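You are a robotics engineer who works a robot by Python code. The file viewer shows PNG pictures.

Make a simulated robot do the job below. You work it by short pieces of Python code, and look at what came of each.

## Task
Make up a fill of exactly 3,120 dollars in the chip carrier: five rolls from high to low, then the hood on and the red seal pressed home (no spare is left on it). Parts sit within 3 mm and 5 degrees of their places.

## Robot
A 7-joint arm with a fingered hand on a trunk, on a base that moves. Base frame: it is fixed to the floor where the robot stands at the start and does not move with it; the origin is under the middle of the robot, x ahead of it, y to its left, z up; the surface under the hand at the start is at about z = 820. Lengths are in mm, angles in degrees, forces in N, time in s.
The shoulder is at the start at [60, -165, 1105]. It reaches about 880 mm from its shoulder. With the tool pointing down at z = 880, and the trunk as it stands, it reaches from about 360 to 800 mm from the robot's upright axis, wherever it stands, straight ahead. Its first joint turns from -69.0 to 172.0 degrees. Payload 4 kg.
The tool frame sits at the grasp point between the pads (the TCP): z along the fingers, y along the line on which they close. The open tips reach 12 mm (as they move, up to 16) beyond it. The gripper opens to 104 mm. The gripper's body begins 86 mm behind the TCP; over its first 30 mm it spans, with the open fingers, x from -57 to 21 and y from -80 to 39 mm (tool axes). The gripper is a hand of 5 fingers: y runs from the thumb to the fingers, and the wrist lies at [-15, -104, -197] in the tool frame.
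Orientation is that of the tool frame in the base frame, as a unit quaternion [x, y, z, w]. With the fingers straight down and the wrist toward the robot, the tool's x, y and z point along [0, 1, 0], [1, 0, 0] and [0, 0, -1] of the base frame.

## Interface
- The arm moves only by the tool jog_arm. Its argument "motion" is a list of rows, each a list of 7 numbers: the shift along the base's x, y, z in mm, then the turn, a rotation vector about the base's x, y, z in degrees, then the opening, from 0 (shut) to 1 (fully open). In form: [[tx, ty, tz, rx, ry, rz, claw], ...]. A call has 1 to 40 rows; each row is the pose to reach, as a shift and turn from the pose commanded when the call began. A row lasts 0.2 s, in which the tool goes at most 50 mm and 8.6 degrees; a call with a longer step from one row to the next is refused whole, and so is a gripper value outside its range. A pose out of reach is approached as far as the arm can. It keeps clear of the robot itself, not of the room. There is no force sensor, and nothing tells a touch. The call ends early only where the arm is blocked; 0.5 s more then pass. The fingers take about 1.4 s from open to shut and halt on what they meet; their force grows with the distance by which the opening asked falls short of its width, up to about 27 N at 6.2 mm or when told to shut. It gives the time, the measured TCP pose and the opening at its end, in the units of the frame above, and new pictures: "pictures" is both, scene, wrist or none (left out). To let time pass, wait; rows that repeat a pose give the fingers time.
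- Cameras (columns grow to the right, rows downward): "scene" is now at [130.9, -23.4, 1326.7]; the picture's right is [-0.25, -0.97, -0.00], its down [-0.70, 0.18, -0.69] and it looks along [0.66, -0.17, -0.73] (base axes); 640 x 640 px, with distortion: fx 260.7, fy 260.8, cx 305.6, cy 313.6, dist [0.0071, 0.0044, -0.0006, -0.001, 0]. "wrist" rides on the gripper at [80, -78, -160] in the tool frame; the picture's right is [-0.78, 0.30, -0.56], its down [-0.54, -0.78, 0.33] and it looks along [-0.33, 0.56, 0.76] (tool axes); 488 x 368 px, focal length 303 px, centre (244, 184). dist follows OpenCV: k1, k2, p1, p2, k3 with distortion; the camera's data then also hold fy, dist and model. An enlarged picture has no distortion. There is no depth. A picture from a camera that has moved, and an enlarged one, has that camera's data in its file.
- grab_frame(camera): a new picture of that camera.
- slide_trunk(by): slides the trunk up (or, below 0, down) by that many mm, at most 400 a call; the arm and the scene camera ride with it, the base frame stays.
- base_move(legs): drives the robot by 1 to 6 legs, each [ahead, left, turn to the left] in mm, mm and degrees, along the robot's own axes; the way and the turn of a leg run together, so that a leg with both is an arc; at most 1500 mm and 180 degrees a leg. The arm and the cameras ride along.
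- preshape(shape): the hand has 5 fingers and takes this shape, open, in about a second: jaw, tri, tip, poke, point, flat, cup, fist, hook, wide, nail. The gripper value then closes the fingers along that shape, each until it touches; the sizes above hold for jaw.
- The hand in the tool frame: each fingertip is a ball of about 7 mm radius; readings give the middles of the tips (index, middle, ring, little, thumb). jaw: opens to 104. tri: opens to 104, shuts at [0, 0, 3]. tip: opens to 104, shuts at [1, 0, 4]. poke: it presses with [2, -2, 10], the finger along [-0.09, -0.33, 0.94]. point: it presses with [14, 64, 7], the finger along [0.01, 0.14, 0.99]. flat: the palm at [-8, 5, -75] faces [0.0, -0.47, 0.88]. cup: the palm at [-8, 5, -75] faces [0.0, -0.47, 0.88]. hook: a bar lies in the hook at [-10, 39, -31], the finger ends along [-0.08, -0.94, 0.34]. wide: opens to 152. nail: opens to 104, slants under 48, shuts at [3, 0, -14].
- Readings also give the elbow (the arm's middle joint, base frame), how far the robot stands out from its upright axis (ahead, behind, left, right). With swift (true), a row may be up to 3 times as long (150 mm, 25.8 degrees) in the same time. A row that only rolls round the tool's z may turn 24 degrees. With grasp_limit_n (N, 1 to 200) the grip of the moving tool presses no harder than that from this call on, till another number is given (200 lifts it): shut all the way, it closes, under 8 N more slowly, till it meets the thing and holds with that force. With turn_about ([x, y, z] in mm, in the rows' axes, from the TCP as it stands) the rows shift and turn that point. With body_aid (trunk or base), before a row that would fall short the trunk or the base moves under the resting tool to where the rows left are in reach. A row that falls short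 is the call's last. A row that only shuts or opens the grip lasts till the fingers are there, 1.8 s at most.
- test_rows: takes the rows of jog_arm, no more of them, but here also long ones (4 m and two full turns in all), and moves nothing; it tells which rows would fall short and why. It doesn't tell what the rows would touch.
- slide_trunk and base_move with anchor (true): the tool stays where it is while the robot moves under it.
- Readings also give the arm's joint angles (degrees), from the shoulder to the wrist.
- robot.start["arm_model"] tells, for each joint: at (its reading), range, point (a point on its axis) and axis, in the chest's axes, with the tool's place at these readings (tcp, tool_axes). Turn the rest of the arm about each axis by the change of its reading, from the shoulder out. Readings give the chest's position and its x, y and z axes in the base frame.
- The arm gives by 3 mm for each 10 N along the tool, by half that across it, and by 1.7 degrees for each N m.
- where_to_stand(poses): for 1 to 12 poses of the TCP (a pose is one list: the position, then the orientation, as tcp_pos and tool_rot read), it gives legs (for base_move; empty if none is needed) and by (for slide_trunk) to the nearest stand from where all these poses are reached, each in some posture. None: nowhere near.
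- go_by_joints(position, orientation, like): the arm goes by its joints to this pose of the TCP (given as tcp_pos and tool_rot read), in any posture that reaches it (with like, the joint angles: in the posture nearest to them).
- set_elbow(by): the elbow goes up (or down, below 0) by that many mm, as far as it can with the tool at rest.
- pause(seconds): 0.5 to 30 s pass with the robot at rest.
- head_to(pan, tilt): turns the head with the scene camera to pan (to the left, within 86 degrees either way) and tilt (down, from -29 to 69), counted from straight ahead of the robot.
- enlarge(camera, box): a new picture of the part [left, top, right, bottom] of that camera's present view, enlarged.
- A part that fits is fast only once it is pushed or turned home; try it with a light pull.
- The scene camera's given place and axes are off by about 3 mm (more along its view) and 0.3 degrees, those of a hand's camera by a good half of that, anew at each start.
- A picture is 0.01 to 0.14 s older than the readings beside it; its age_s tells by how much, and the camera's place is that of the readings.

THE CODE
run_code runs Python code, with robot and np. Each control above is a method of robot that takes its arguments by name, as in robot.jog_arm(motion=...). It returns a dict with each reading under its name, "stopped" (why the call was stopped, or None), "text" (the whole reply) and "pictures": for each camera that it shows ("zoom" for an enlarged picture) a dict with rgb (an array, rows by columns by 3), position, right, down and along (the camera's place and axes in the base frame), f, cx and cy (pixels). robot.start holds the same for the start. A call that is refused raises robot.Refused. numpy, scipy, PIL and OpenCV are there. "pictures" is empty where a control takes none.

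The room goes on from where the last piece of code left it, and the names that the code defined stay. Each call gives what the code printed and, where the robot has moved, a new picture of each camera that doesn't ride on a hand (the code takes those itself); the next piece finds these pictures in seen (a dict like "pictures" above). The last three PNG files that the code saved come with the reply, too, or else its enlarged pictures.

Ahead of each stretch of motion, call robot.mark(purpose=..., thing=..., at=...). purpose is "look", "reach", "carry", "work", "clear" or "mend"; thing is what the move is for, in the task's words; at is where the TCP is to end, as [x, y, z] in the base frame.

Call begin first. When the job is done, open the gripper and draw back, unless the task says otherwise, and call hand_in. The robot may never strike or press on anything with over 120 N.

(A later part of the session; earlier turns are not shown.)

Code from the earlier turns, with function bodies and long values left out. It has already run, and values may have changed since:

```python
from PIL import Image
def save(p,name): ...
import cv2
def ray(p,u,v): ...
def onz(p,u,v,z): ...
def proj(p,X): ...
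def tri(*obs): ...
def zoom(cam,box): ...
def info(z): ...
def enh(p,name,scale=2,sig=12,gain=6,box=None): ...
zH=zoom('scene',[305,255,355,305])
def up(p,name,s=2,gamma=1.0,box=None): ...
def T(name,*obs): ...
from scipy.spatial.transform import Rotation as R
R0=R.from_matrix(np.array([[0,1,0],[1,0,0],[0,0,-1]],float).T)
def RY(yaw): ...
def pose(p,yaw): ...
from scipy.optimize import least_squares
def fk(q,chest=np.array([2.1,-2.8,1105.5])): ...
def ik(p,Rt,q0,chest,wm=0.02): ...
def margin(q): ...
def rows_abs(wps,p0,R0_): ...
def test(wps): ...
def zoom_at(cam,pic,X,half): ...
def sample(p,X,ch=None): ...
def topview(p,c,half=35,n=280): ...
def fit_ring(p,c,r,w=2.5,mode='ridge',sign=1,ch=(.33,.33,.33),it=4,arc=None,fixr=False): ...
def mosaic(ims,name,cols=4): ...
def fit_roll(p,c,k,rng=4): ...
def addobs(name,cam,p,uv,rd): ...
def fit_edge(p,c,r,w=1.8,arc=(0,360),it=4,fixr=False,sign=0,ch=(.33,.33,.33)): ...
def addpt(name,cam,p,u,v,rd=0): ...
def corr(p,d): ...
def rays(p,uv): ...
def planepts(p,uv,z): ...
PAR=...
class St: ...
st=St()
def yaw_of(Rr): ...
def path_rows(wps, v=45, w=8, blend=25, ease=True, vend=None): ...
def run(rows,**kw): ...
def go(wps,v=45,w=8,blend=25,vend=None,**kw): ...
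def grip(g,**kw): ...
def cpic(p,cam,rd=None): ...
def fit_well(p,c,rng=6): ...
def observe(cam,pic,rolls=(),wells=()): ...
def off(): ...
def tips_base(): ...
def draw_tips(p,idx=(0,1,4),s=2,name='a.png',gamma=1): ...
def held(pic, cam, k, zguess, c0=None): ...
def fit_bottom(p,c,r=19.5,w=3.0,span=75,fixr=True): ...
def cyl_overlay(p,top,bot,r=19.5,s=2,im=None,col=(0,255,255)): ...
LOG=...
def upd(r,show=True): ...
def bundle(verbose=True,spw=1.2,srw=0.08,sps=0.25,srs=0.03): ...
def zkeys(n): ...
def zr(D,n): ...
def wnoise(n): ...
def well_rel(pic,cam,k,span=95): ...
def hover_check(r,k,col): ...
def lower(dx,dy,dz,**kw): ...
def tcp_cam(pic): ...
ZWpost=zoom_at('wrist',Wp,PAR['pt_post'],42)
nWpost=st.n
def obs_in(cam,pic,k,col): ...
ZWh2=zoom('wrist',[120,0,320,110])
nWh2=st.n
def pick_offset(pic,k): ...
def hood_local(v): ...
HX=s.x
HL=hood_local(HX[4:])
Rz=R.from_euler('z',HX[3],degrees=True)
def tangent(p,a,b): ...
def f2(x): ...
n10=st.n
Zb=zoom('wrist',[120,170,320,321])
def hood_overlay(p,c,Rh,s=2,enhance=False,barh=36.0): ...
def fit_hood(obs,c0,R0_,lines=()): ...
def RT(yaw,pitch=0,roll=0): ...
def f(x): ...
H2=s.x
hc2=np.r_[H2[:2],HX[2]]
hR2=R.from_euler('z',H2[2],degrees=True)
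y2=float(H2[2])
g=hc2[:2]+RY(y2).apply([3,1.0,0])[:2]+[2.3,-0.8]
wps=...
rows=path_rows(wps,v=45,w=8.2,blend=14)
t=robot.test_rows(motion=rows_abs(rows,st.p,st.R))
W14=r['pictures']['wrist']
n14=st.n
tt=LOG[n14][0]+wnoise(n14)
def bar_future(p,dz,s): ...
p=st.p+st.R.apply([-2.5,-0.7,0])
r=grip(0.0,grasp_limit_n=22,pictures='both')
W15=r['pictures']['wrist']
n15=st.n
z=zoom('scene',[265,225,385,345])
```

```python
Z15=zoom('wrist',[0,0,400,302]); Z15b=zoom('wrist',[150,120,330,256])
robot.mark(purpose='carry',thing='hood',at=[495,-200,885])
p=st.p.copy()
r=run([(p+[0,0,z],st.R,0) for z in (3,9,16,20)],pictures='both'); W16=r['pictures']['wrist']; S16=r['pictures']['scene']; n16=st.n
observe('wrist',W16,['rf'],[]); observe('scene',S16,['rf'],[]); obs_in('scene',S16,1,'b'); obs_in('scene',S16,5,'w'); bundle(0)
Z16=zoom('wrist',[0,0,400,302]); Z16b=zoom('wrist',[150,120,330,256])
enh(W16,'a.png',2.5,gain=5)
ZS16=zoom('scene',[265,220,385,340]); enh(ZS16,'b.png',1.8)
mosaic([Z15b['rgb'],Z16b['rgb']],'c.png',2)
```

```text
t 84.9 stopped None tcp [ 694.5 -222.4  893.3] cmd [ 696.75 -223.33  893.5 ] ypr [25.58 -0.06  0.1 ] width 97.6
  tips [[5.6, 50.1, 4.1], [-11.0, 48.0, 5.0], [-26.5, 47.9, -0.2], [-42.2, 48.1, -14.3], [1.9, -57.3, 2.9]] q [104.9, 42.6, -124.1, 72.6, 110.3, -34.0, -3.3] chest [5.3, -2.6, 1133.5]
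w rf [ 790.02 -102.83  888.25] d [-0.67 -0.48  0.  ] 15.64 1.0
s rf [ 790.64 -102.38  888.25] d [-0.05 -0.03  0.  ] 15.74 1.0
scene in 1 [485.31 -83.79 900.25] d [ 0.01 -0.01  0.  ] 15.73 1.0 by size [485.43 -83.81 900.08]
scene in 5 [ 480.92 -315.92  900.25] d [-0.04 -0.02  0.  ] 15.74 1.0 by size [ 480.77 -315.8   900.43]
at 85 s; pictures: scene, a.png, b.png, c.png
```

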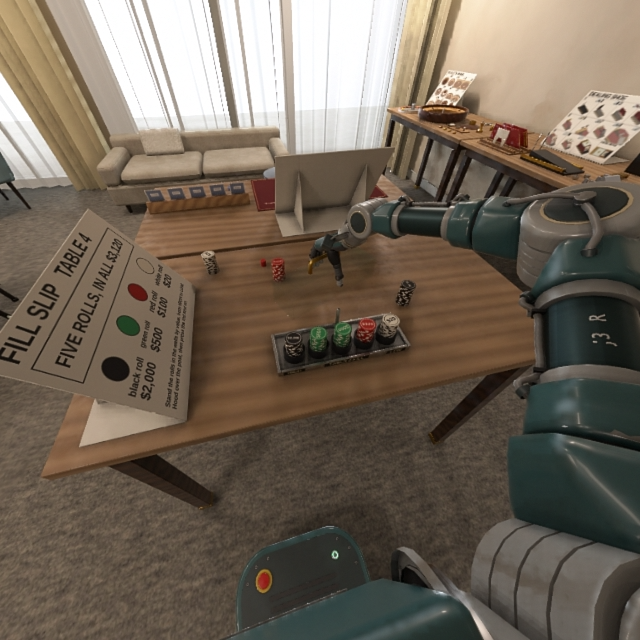

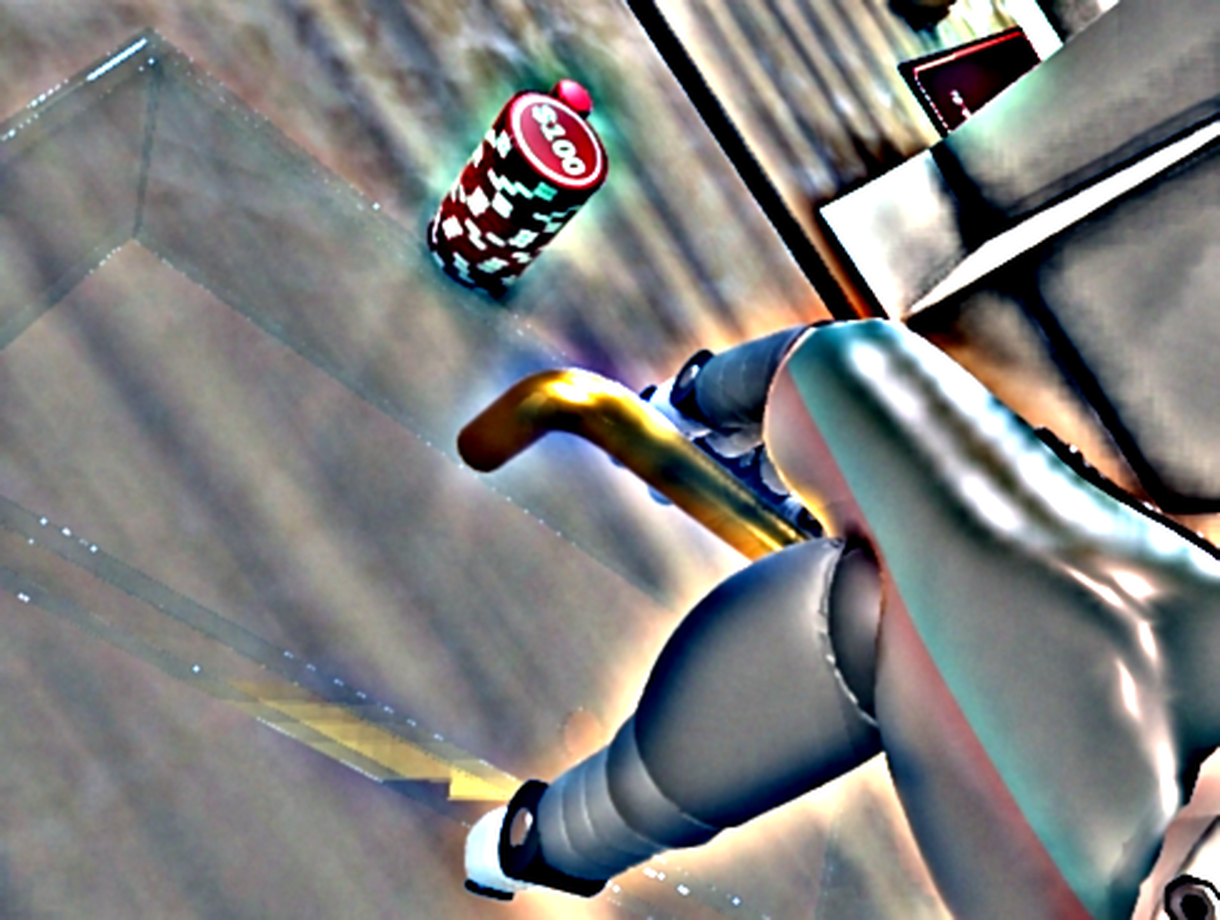

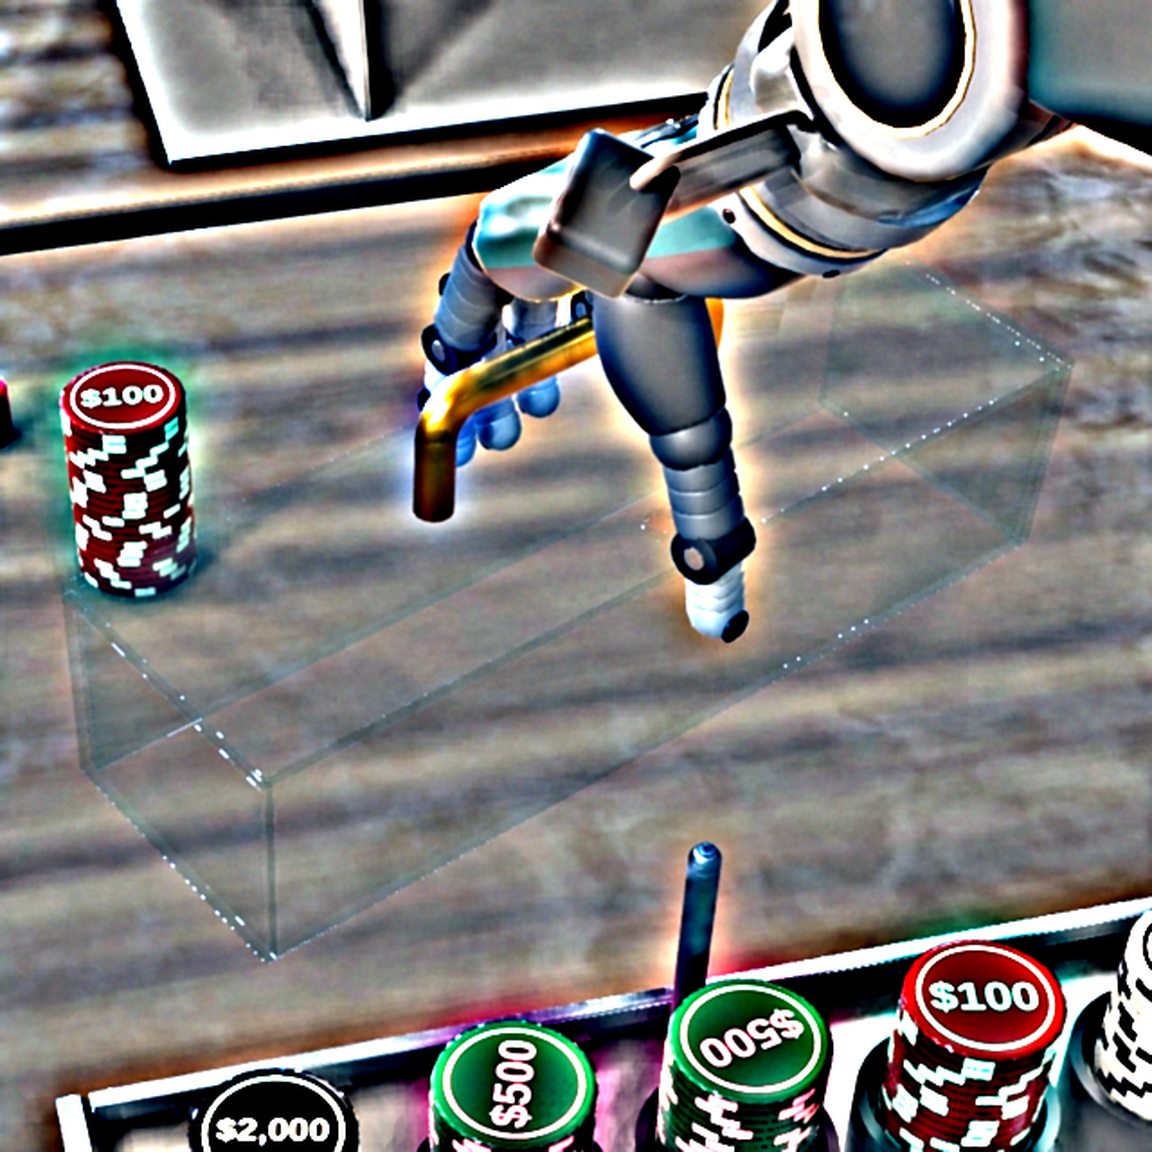

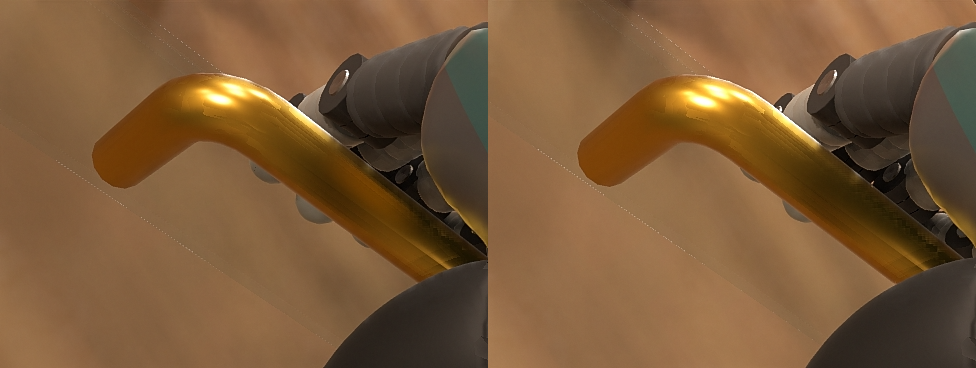

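```python
cs16=cpic(ZS16,'s',n16); cw16=cpic(W16,'w',n16)
ob16=[(n,cs16,u/1.8,v/1.8) for n,u,v in [('tFL',59,593),('tNL',266,786),('bNL',273,964),('bFL',82,768),('tNR',1075,366),('bNR',1029,541),('tFR',907,262),('fL',433,508)]]+[(n,cw16,u/2.5,v/2.5) for n,u,v in [('tFL',150,28),('hole',581,735),('fL',486,444)]]
ln16=[(('bNL','bNR'),cs16,790/1.8,668/1.8),(('tNL','tNR'),cs16,945/1.8,427/1.8),(('tFL','tFR'),cw16,377/2.5,205/2.5),(('tFL','tNL'),cw16,40/2.5,100/2.5)]
hc,hR=fit_hood(ob16,hc2+[0,0,20],hR2,ln16)
Image.fromarray(hood_overlay(cw16,hc,hR,s=2.5,enhance=True)).save('a.png')
Image.fromarray(hood_overlay(cs16,hc,hR,s=1.8,enhance=True)).save('b.png')
rel_R=st.R.inv()*hR; tt=LOG[n16][0]+wnoise(n16); rel_p=st.R.inv().apply(hc-tt); print('true-cmd',tt-st.p,'hood in tool',rel_p)
print({k:PAR[k] for k in PAR if k.startswith('wello') or k in('pt_post','zwell','zin','pt_cfl','pt_cnl')})
```

```text
res [ 2.28  0.82  0.72  0.3   0.86  0.27 21.42  0.95  0.83  0.34  2.    1.77  0.97  1.22  0.21]
centre [ 691.25 -224.14  840.28] euler zyx [23.13 -1.17  0.42] sd [0.43 0.17 0.33 0.12 0.32 0.11]
true-cmd [-2.36  1.05  0.37] hood in tool [-0.32 -3.63 53.6 ]
{'zwell': array([860.04]), 'wello_1': array([485.75, -83.63]), 'wello_2': array([ 484.7 , -141.55]), 'wello_3': array([ 483.61, -199.53]), 'wello_4': array([ 482.61, -257.5 ]), 'wello_5': array([ 481.6 , -315.46]), 'pt_cfl': array([554.38, -39.1 , 841.78]), 'pt_cnl': array([443.06, -37.05, 841.89]), 'pt_post': array([ 525.32, -200.14,  922.34]), 'zin': array([900.23])}
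at 85 s; pictures: a.png, b.png
```

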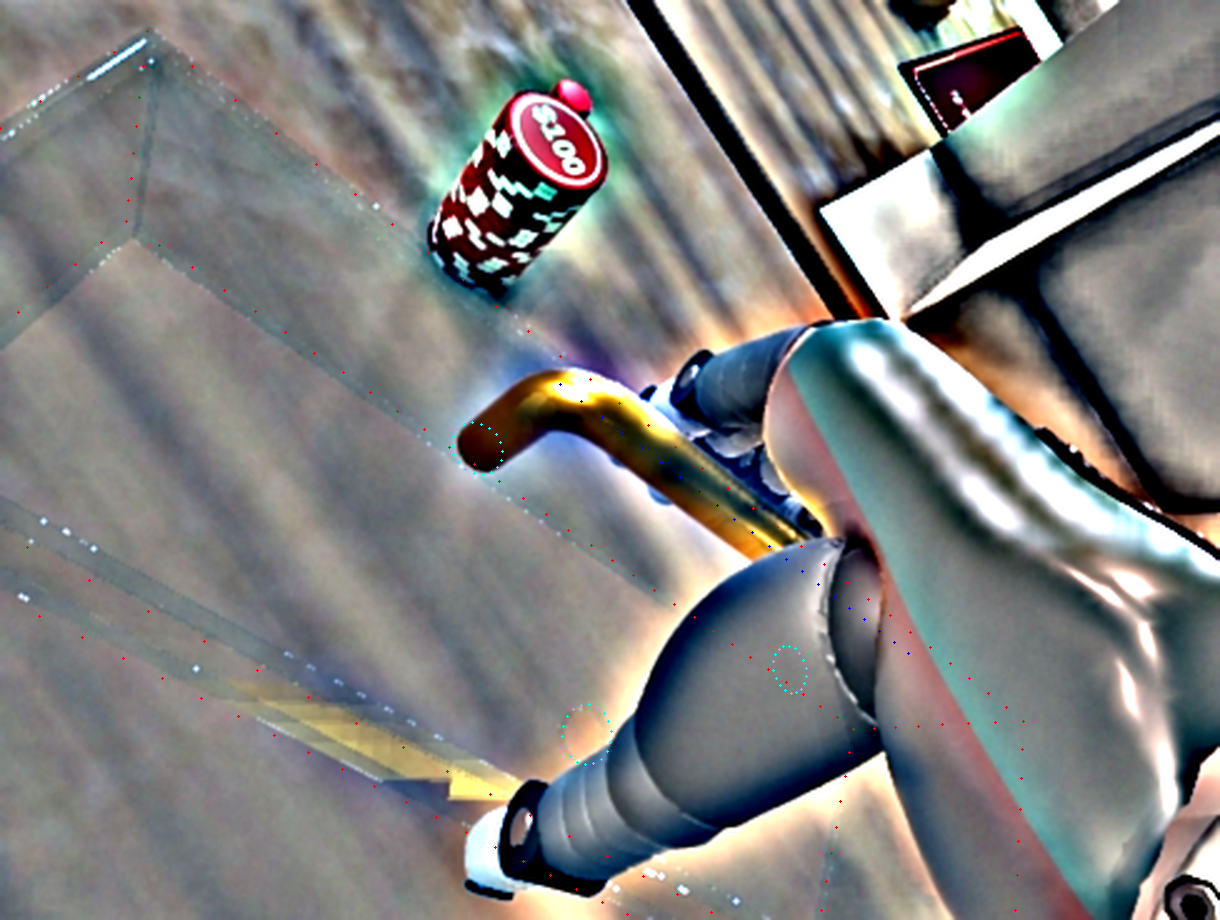

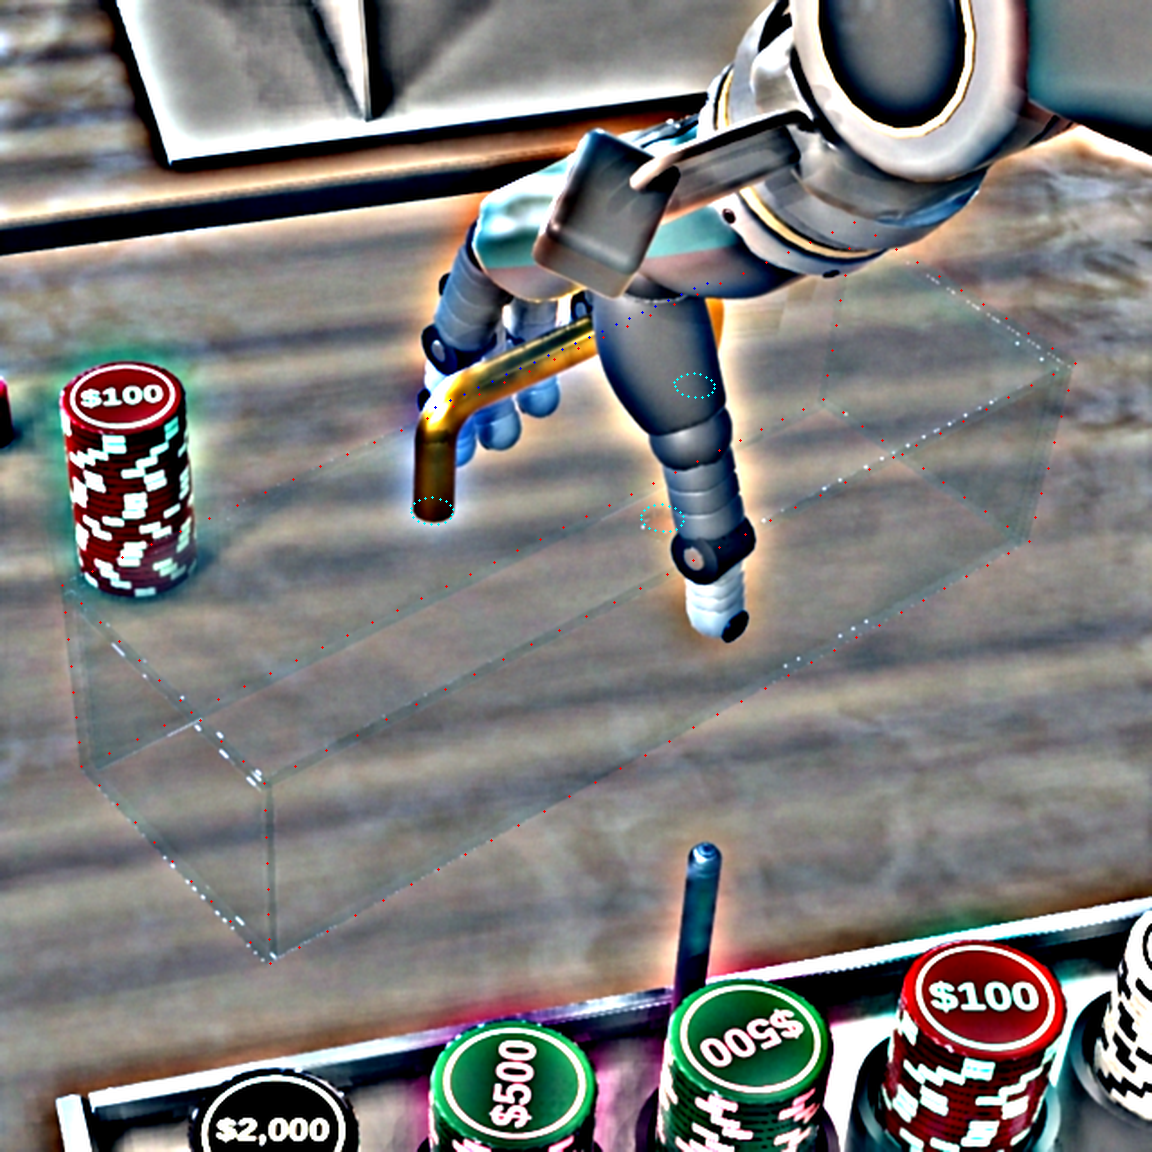

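```python
cy=-1.03
Rh_goal=R.from_euler('z',180+cy,degrees=True); Rt_goal=Rh_goal*rel_R.inv()
post=PAR['pt_post'].copy()
hc_goal=np.r_[post[:2]-Rh_goal.apply([HL['hole'][0],0,0])[:2],934.0]
tg=hc_goal-Rt_goal.apply(rel_p)+[2.5,-1.2,0]; print(tg,(Rt_goal*R0.inv()).as_euler('ZYX',degrees=True))
e1=(Rt_goal*R0.inv()).as_euler('ZYX',degrees=True); e1[0]%=360
p=st.p.copy(); A=np.array([p[0]-4,p[1],992.])
wps=[([p[0],p[1],965],RT(y2),0),(A,RT(y2+4),0)]
for f_ in (0.25,0.5,0.75,1.0):
    wps.append((A*(1-f_)+tg*f_,RT(y2+4+(e1[0]-y2-4)*f_,e1[1]*f_,e1[2]*f_),0))
rows=path_rows(wps,v=26,w=5.2,blend=14,vend=6); print(len(rows))
t=robot.test_rows(motion=rows_abs(rows,st.p,st.R)); print(t['text']); assert 'every row' in t['text']
r=run(rows,pictures='both'); W17=r['pictures']['wrist']; S17=r['pictures']['scene']; n17=st.n
enh(W17,'a.png',2.5,gain=4)
ZS17=zoom('scene',[255,230,435,410]); enh(ZS17,'b.png',1.9,gain=5); up(W17,'c.png',2)
```

```text
[ 494.51 -201.61  987.51] [-178.55    1.19   -0.37]
36
every row is in reach
fingertips at the last pose, as now bent (base frame): [[442.0, -208.0, 983.0], [444.0, -191.0, 982.0], [443.0, -175.0, 987.0], [442.0, -160.0, 1001.0], [550.0, -200.0, 987.0]]
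t 92.6 stopped None tcp [ 491.9 -201.2  987.2] cmd [ 494.51 -201.61  987.51] ypr [-178.54   -0.72    0.41] width 87.2
  tips [[6.8, 49.0, 4.2], [-11.0, 48.0, 5.0], [-27.2, 49.2, 0.1], [-43.1, 47.6, -14.6], [-1.2, -57.9, 2.3]] q [106.4, 39.0, -107.7, 79.8, 126.6, -113.7, -139.3] chest [3.9, -4.2, 1136.0]
at 93 s; pictures: scene, a.png, b.png, c.png
```

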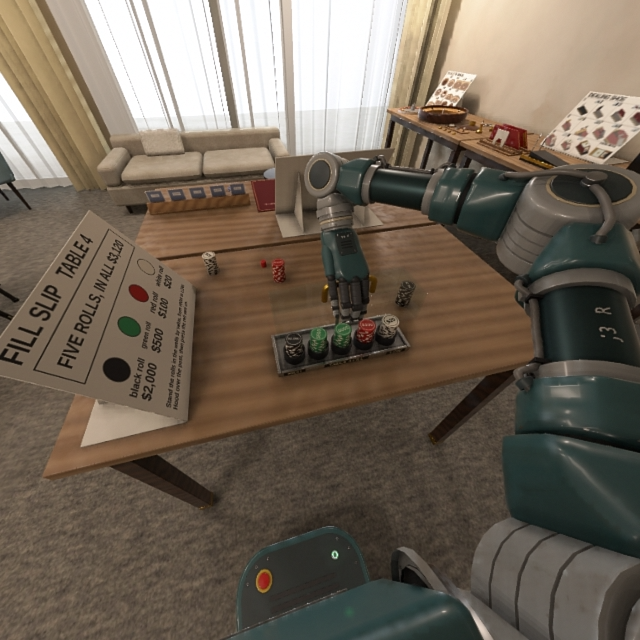

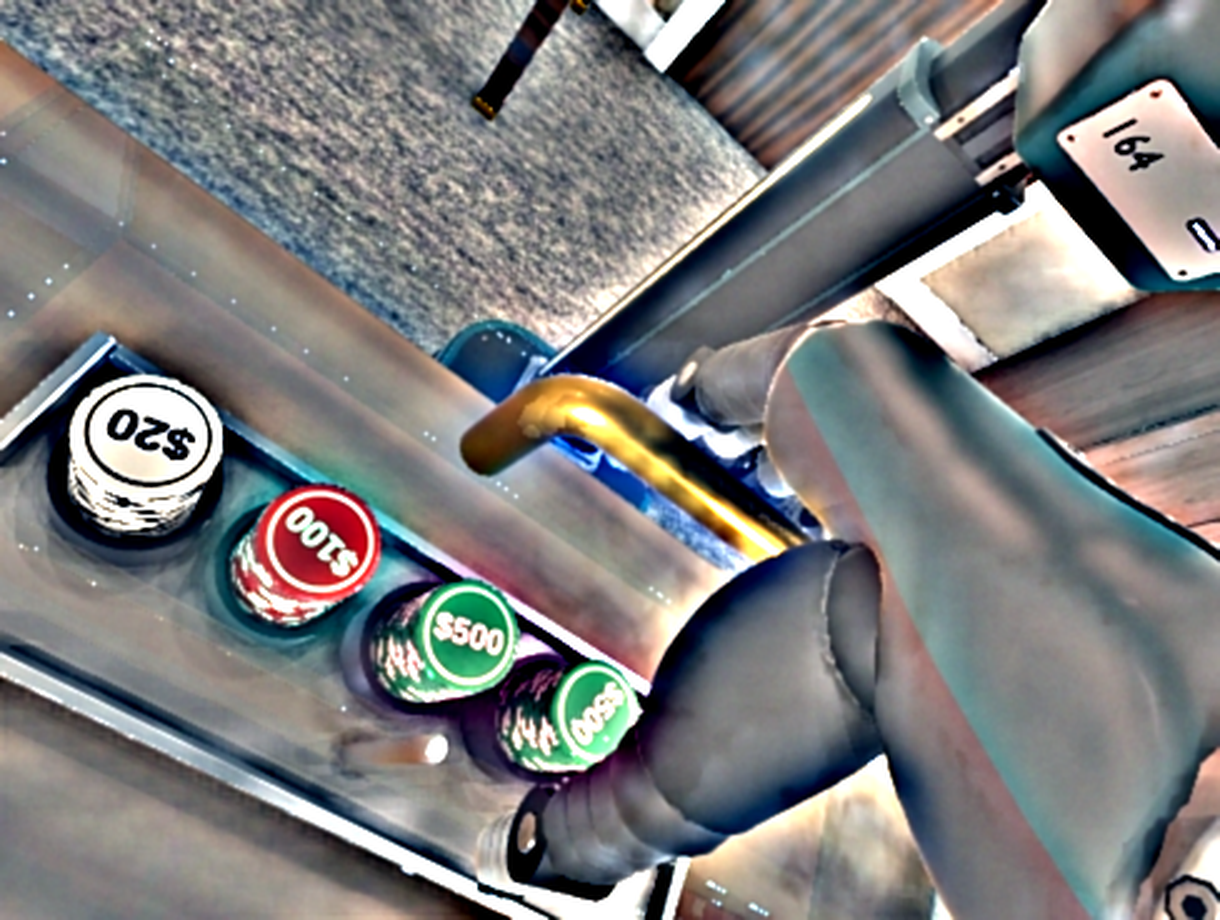

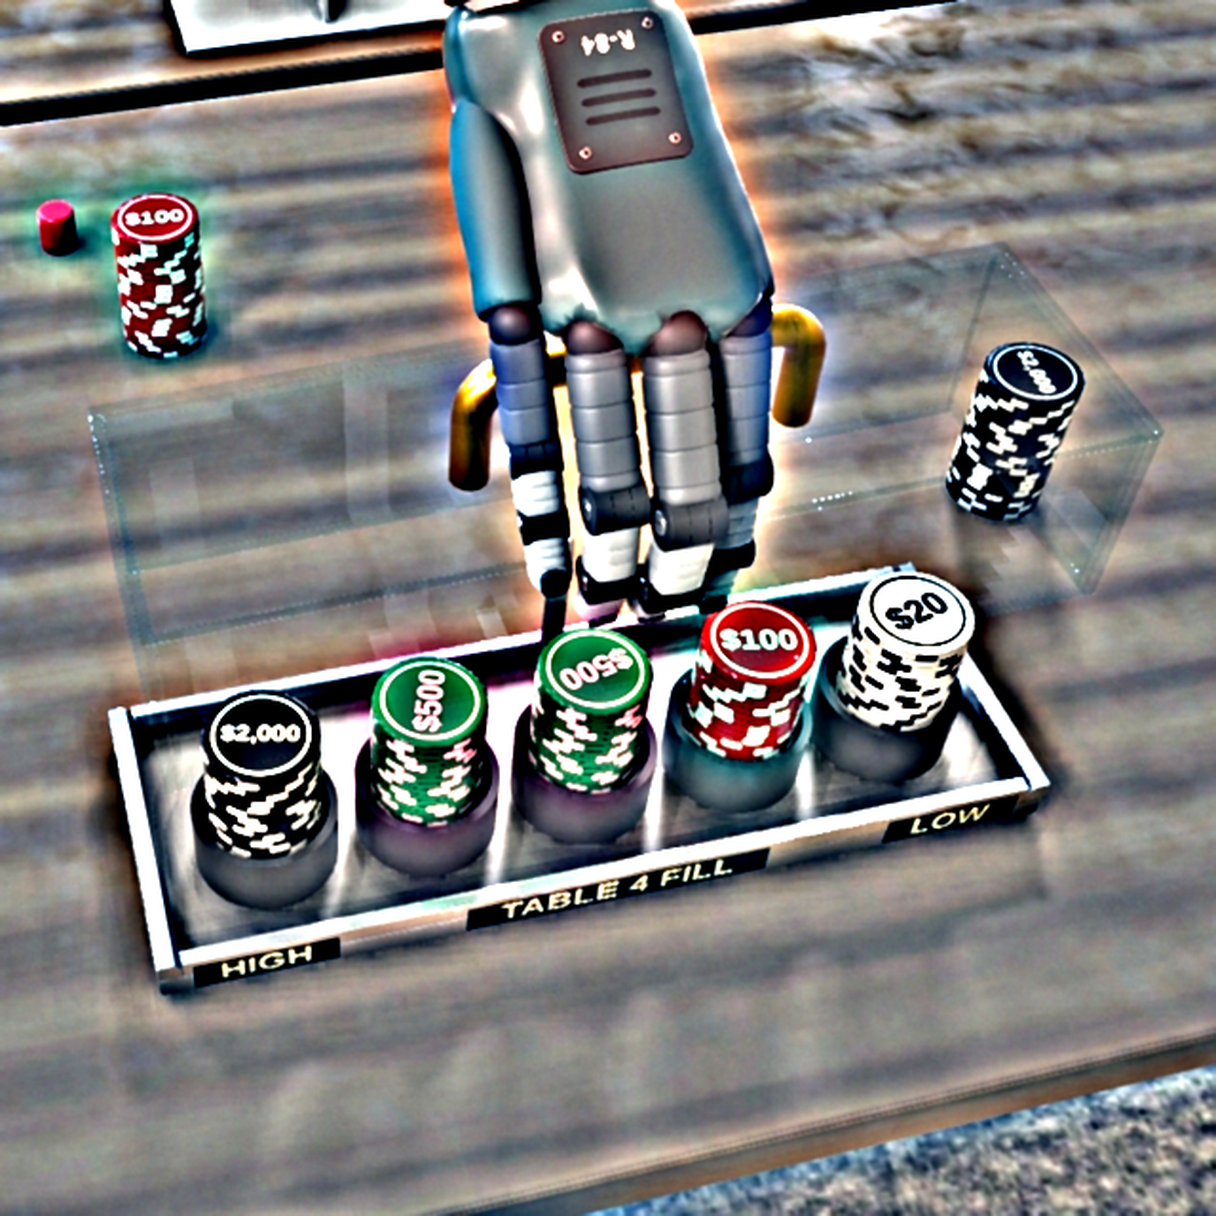

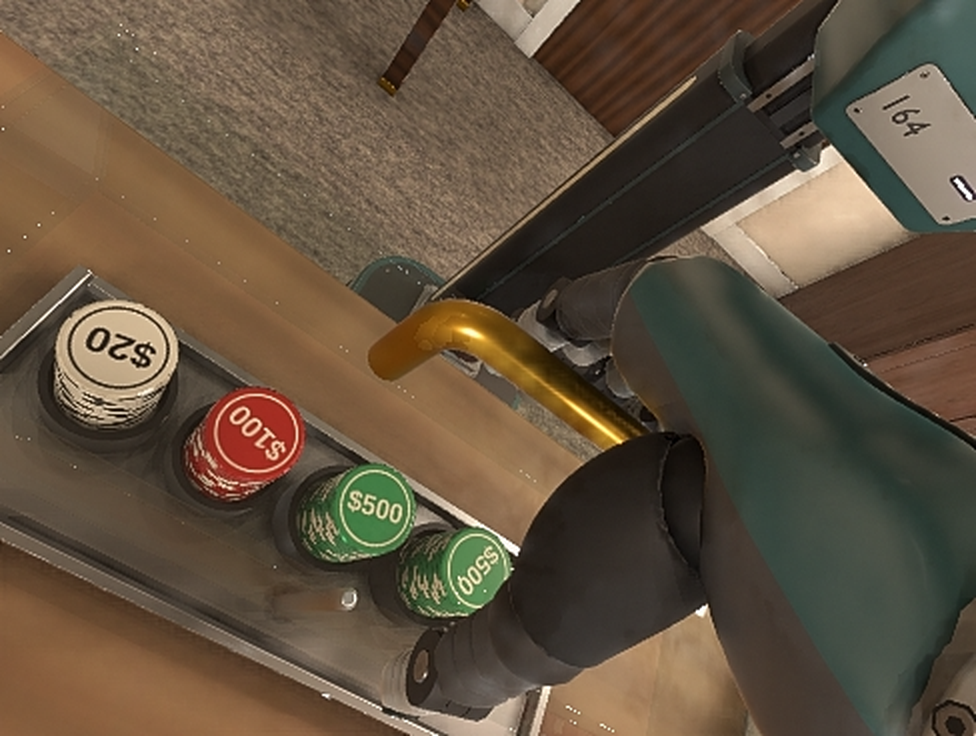

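```python
for k,cn in zip(range(3,6),'grw'): obs_in('wrist',W17,k,cn)
for k,cn in ((1,'b'),(3,'g'),(5,'w')): obs_in('scene',S17,k,cn)
bundle(0)
cs17=cpic(ZS17,'s',n17); cw17=cpic(W17,'w',n17)
ob17=[(n,cs17,u/1.9,v/1.9) for n,u,v in [('tNR',87,411),('tFR',140,647),('tNL',1003,242),('tFL',1165,432),('bFL',1089,596),('fR',468,478),('fL',791,415)]]+[(n,cw17,u/2.5,v/2.5) for n,u,v in [('fL',488,448)]]
hc,hR=fit_hood(ob17,hc_goal,Rh_goal)
def enh_arr(rgb,sig=14,gain=6):
    im=rgb.astype(np.float32); return np.clip((cv2.GaussianBlur(im,(0,0),0.8)-cv2.GaussianBlur(im,(0,0),sig))*gain+128,0,255).astype(np.uint8)
def corner_tiles(pic,cam,rd,names,hc,hR,half,T=200,sc=2):
    tiles=[];meta=[]
    for n in names:
        X=hR.apply(HL[n])+hc; z=cpic(zoom_at(cam,pic,X,half),cam[0],rd); u,v=proj(z,X)[0]
        e=np.pad(enh_arr(z['rgb']),((T,T),(T,T),(0,0))); u0=int(round(u))-T//2; v0=int(round(v))-T//2
        t=cv2.resize(e[v0+T:v0+2*T,u0+T:u0+2*T],None,fx=sc,fy=sc,interpolation=cv2.INTER_CUBIC)
        cu,cv_=int((u-u0)*sc),int((v-v0)*sc)
        for dx,dy in ((1,0),(-1,0),(0,1),(0,-1)): cv2.line(t,(cu+dx*25,cv_+dy*25),(cu+dx*45,cv_+dy*45),(255,0,0),1)
        cv2.putText(t,n,(5,20),0,0.7,(255,255,0),2); tiles.append(t); meta.append((n,z,u0,v0,sc))
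    return tiles,meta
tiles,meta17=corner_tiles(S17,'scene',n17,['tNR','tFR','tNL','tFL','bFL','bNL','bNR','fR','fL'],hc,hR,27)
mosaic(tiles,'a.png',3)
Zw17=zoom_at('wrist',W17,hR.apply(HL['hole'])+hc,50); cz=cpic(Zw17,'w',n17); Image.fromarray(hood_overlay(cz,hc,hR,s=2,enhance=True)).save('b.png')
Image.fromarray(hood_overlay(cw17,hc,hR,s=2.5,enhance=True)).save('c.png')
```

```text
wrist in 3 [ 484.17 -199.92  900.23] d [-0.23 -1.09  0.  ] 15.73 1.0 by size [ 484.12 -199.87  900.07]
wrist in 4 [ 482.17 -258.57  900.23] d [-0.24 -1.04  0.  ] 15.73 1.0 by size [ 482.14 -258.56  900.13]
wrist in 5 [ 480.7  -316.91  900.23] d [-0.26 -1.01  0.  ] 15.74 1.0 by size [ 480.69 -316.91  900.2 ]
scene in 1 [485.48 -83.75 900.23] d [0.17 0.03 0.  ] 15.74 1.0 by size [485.5  -83.75 900.2 ]
scene in 3 [ 484.57 -198.85  900.23] d [ 0.16 -0.01  0.  ] 15.73 1.0 by size [ 484.65 -198.89  900.12]
scene in 5 [ 481.15 -315.94  900.23] d [ 0.19 -0.04  0.  ] 15.75 1.0 by size [ 480.95 -315.77  900.49]
res [0.29 1.18 0.41 0.6  1.86 1.18 0.98 0.42]
centre [ 493.84 -199.68  934.01] euler zyx [179.93   0.05   1.16] sd [0.57 0.34 0.45 0.22 0.38 0.21]
at 93 s; pictures: a.png, b.png, c.png
```

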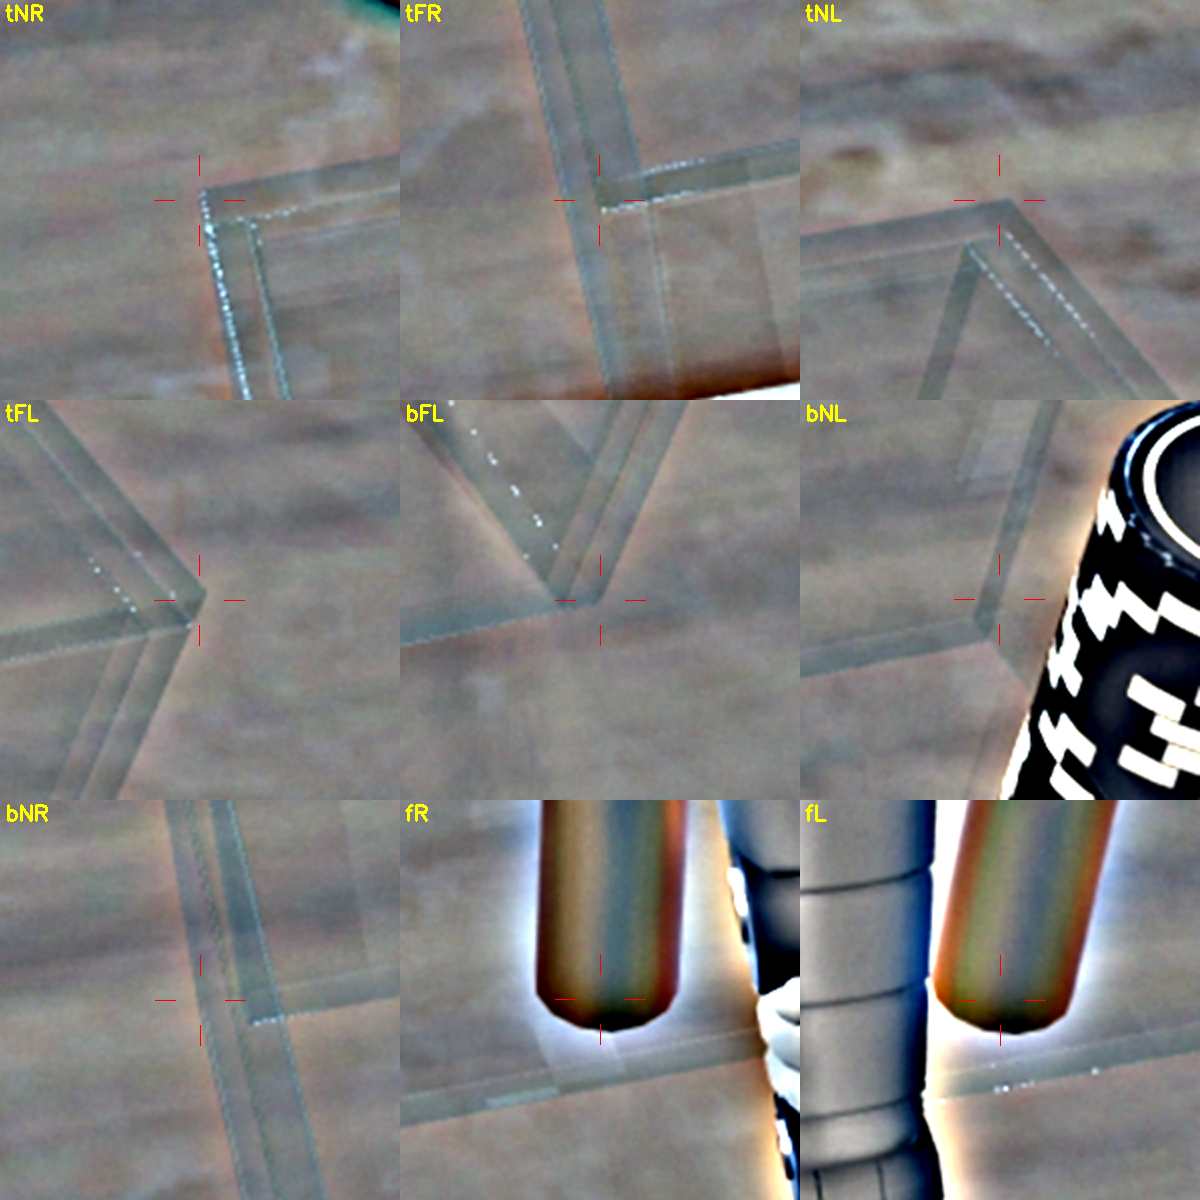

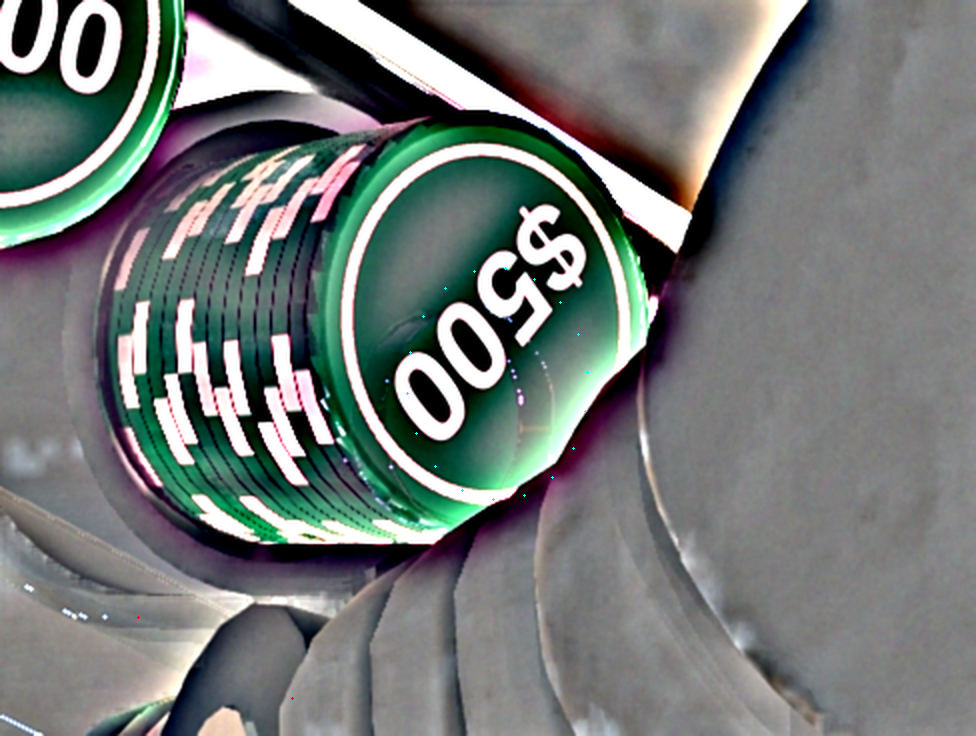

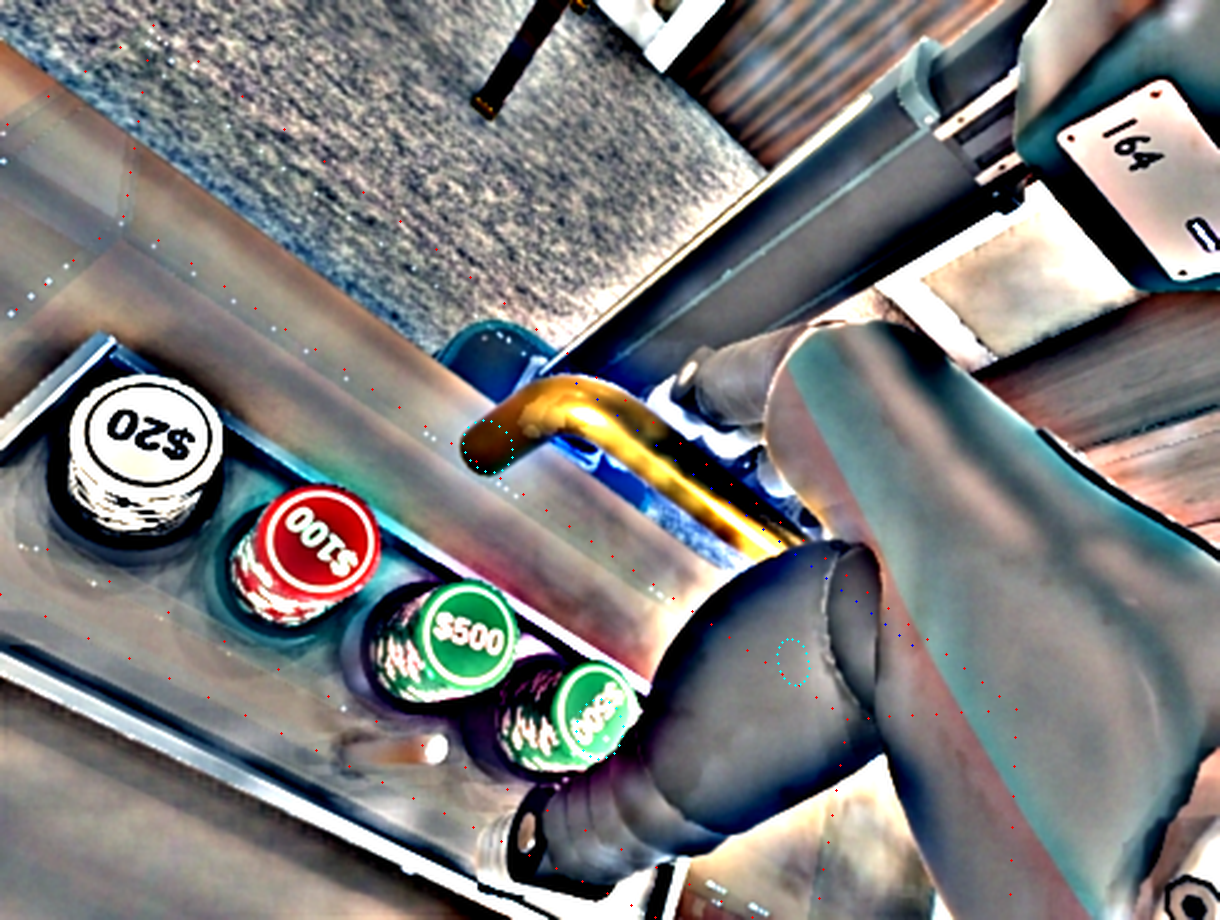

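```python
def rect_enh(p,c,half=12,n=480,sig=25,gain=7):
    t=topview(p,c,half,n); e=enh_arr(t,sig,gain).copy()
    for k in range(-half,half+1,2):
        q=int(round((half-k)*(n-1)/(2*half))); cv2.line(e,(q,0),(q,14 if k else 30),(255,0,0),1); cv2.line(e,(0,q),(14 if k else 30,q),(255,0,0),1)
    return e
h0=Rz.apply(HL['hole']+[0,0,2])+HX[:3]
h17=hR.apply(HL['hole']+[0,0,2])+hc; print(h0,h17,PAR['pt_post'])
tl=[rect_enh(cpic(Zb,'w',n10),h0),rect_enh(cpic(ZWh2,'w',nWh2),h0),rect_enh(cpic(zH,'s',0),h0),rect_enh(cz,h17,gain=4),rect_enh(cpic(ZWpost,'w',nWpost),PAR['pt_post'],gain=1),topview(cz,h17,12,480)]
mosaic(tl,'a.png',3)
```

```text
[ 650.13 -214.11  894.01] [ 522.36 -197.77 1003.83] [ 525.26 -200.34  922.33]
at 93 s; pictures: a.png
```

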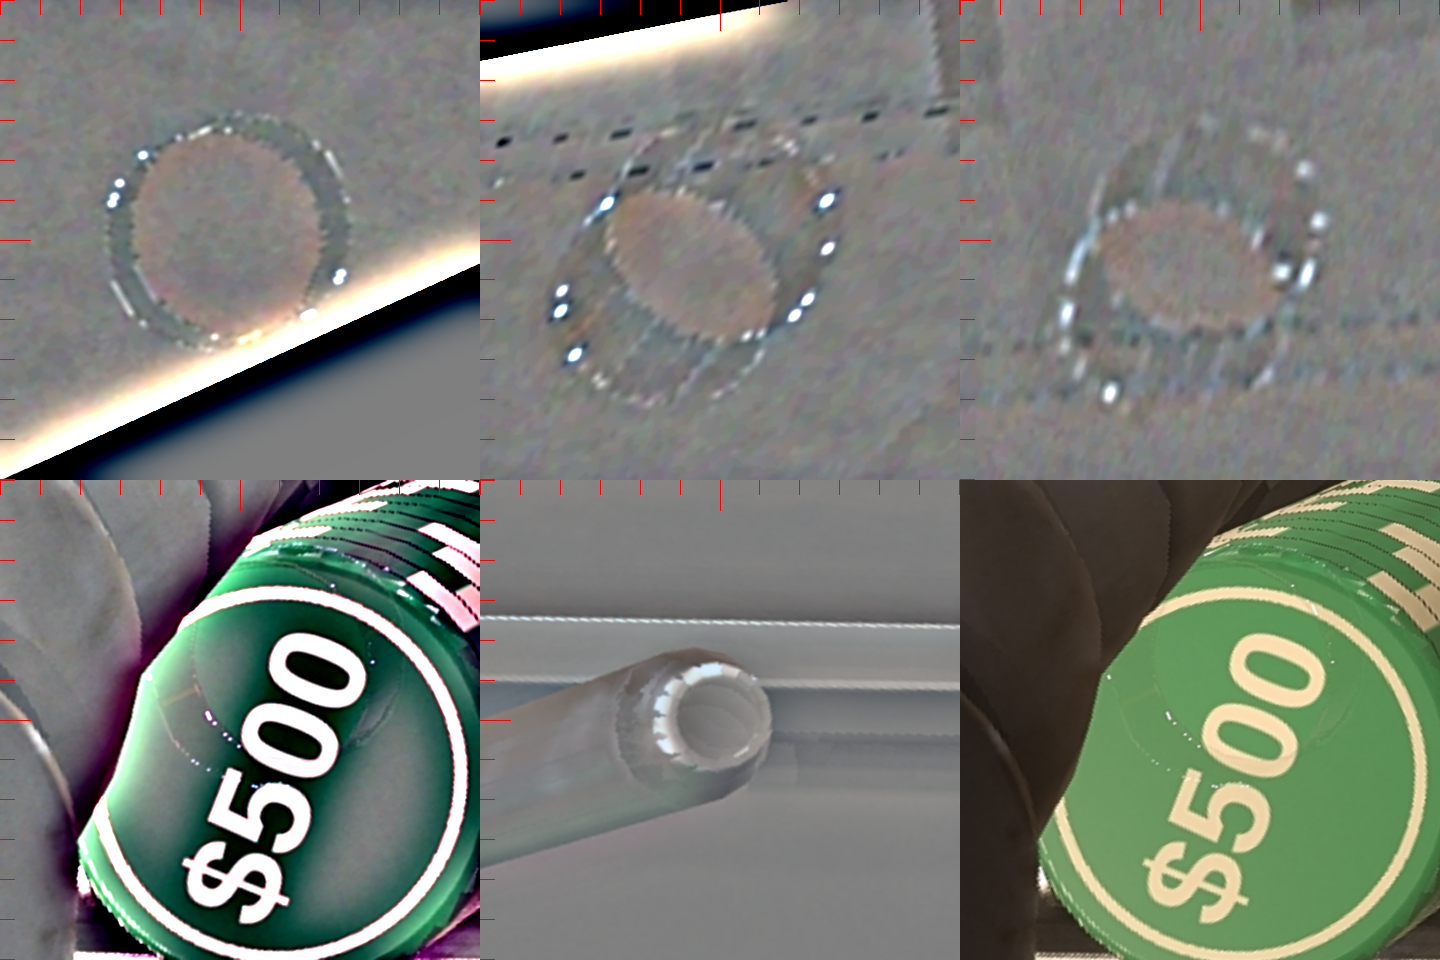

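```python
def picks(meta,D): return [(n,z,u0+D[n][0]/sc,v0+D[n][1]/sc) for n,z,u0,v0,sc in meta if n in D]
HL['holet']=HL['hole']+[0,0,2]
o17=picks(meta17,{'tNR':(203,189),'tFR':(197,178),'tNL':(207,199),'tFL':(207,191),'bFL':(198,201),'fR':(207,184),'fL':(205,187)})
uv=proj(cz,h17+[2.15,-1.15,0])[0]; o17.append(('holet',cz,uv[0],uv[1]))
hc,hR=fit_hood(o17+[ob17[-1]],hc,hR)
tiles,metaw=corner_tiles(W17,'wrist',n17,['bFL','tFL','fL'],hc,hR,45,T=200)
mosaic(tiles,'a.png',3)
Zf=cpic(zoom_at('wrist',W17,hR.apply(HL['fL'])+hc,42),'w',n17); Image.fromarray(np.hstack([topview(Zf,hR.apply(HL['fL'])+hc,12,480),rect_enh(Zf,hR.apply(HL['fL'])+hc,gain=2)])).save('b.png')
```

```text
res [0.35 0.16 0.17 0.33 0.79 0.52 0.4  0.83 0.52]
centre [ 494.48 -200.3   934.06] euler zyx [179.58  -0.43   1.2 ] sd [0.48 0.26 0.32 0.17 0.29 0.16]
at 93 s; pictures: a.png, b.png
```

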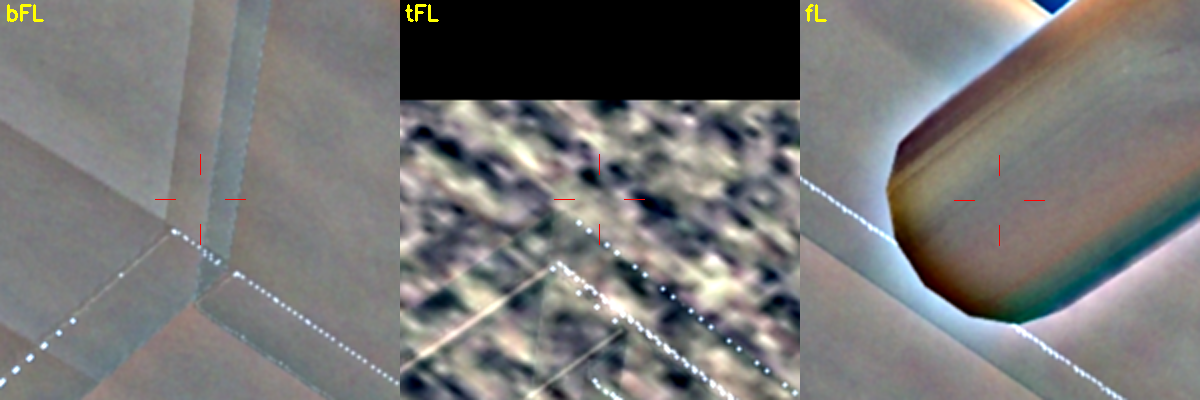

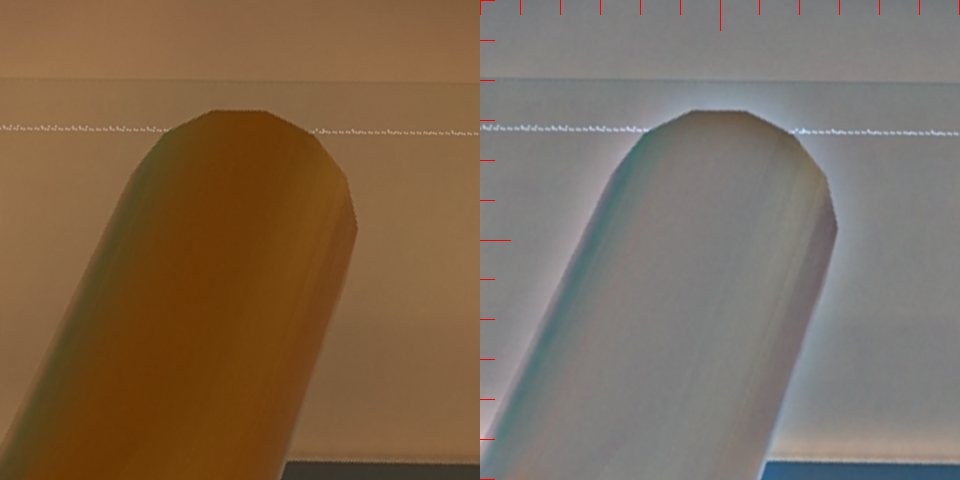

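```python
ow17=picks(metaw,{'bFL':(173,230),'tFL':(155,205)})
uv=proj(Zf,hR.apply(HL['fL'])+hc+[0.5,0,0])[0]; ow17.append(('fL',Zf,uv[0],uv[1]))
def mk(v):
    D=hood_local(v); D['holet']=D['hole']+[0,0,2]; return D
def fit_hood2(obs,c0,R0_,v0,sv):
    def f(x):
        Rh=R.from_rotvec(x[3:6],degrees=True)*R0_; D=mk(x[6:]); out=[]
        for n,p,u,v in obs:
            X=Rh.apply(D[n])+x[:3]; o,d=ray(p,u,v); e=X-o; out.append((e-d*(e@d))/0.3)
        return np.concatenate(out+[(x[6:]-v0)/sv])
    s=least_squares(f,np.r_[c0,0,0,0,v0],loss='soft_l1',f_scale=2)
    Rh=R.from_rotvec(s.x[3:6],degrees=True)*R0_
    print('res',0.3*np.linalg.norm(s.fun[:-7].reshape(-1,3),axis=1)); print('centre',s.x[:3],'euler',Rh.as_euler('ZYX',degrees=True),'dims',s.x[6:],'sd',np.sqrt(np.diag(np.linalg.inv(s.jac.T@s.jac)))[:6])
    return s.x[:3],Rh,s.x[6:]
v0=HX[4:].copy(); v0[6]=0
hc,hR,dims=fit_hood2(o17+ow17,hc,hR,v0,np.array([1,1,.7,.6,.6,.5,.2]))
HL=mk(dims); print('hole',hR.apply(HL['hole'])+hc,'post',PAR['pt_post'])
Image.fromarray(hood_overlay(cw17,hc,hR,s=2.5,enhance=True)).save('a.png')
```

```text
res [0.23 0.16 0.06 0.28 0.06 0.06 0.3  0.22 0.29 0.19 0.33]
centre [ 494.81 -200.22  932.98] euler [179.92  -0.09   0.9 ] dims [304.    94.83  70.99  29.43  12.51 100.03  -0.05] sd [0.32 0.19 0.47 0.12 0.18 0.1 ]
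hole [ 524.35 -199.13 1001.91] post [ 525.26 -200.34  922.33]
at 93 s; pictures: a.png
```

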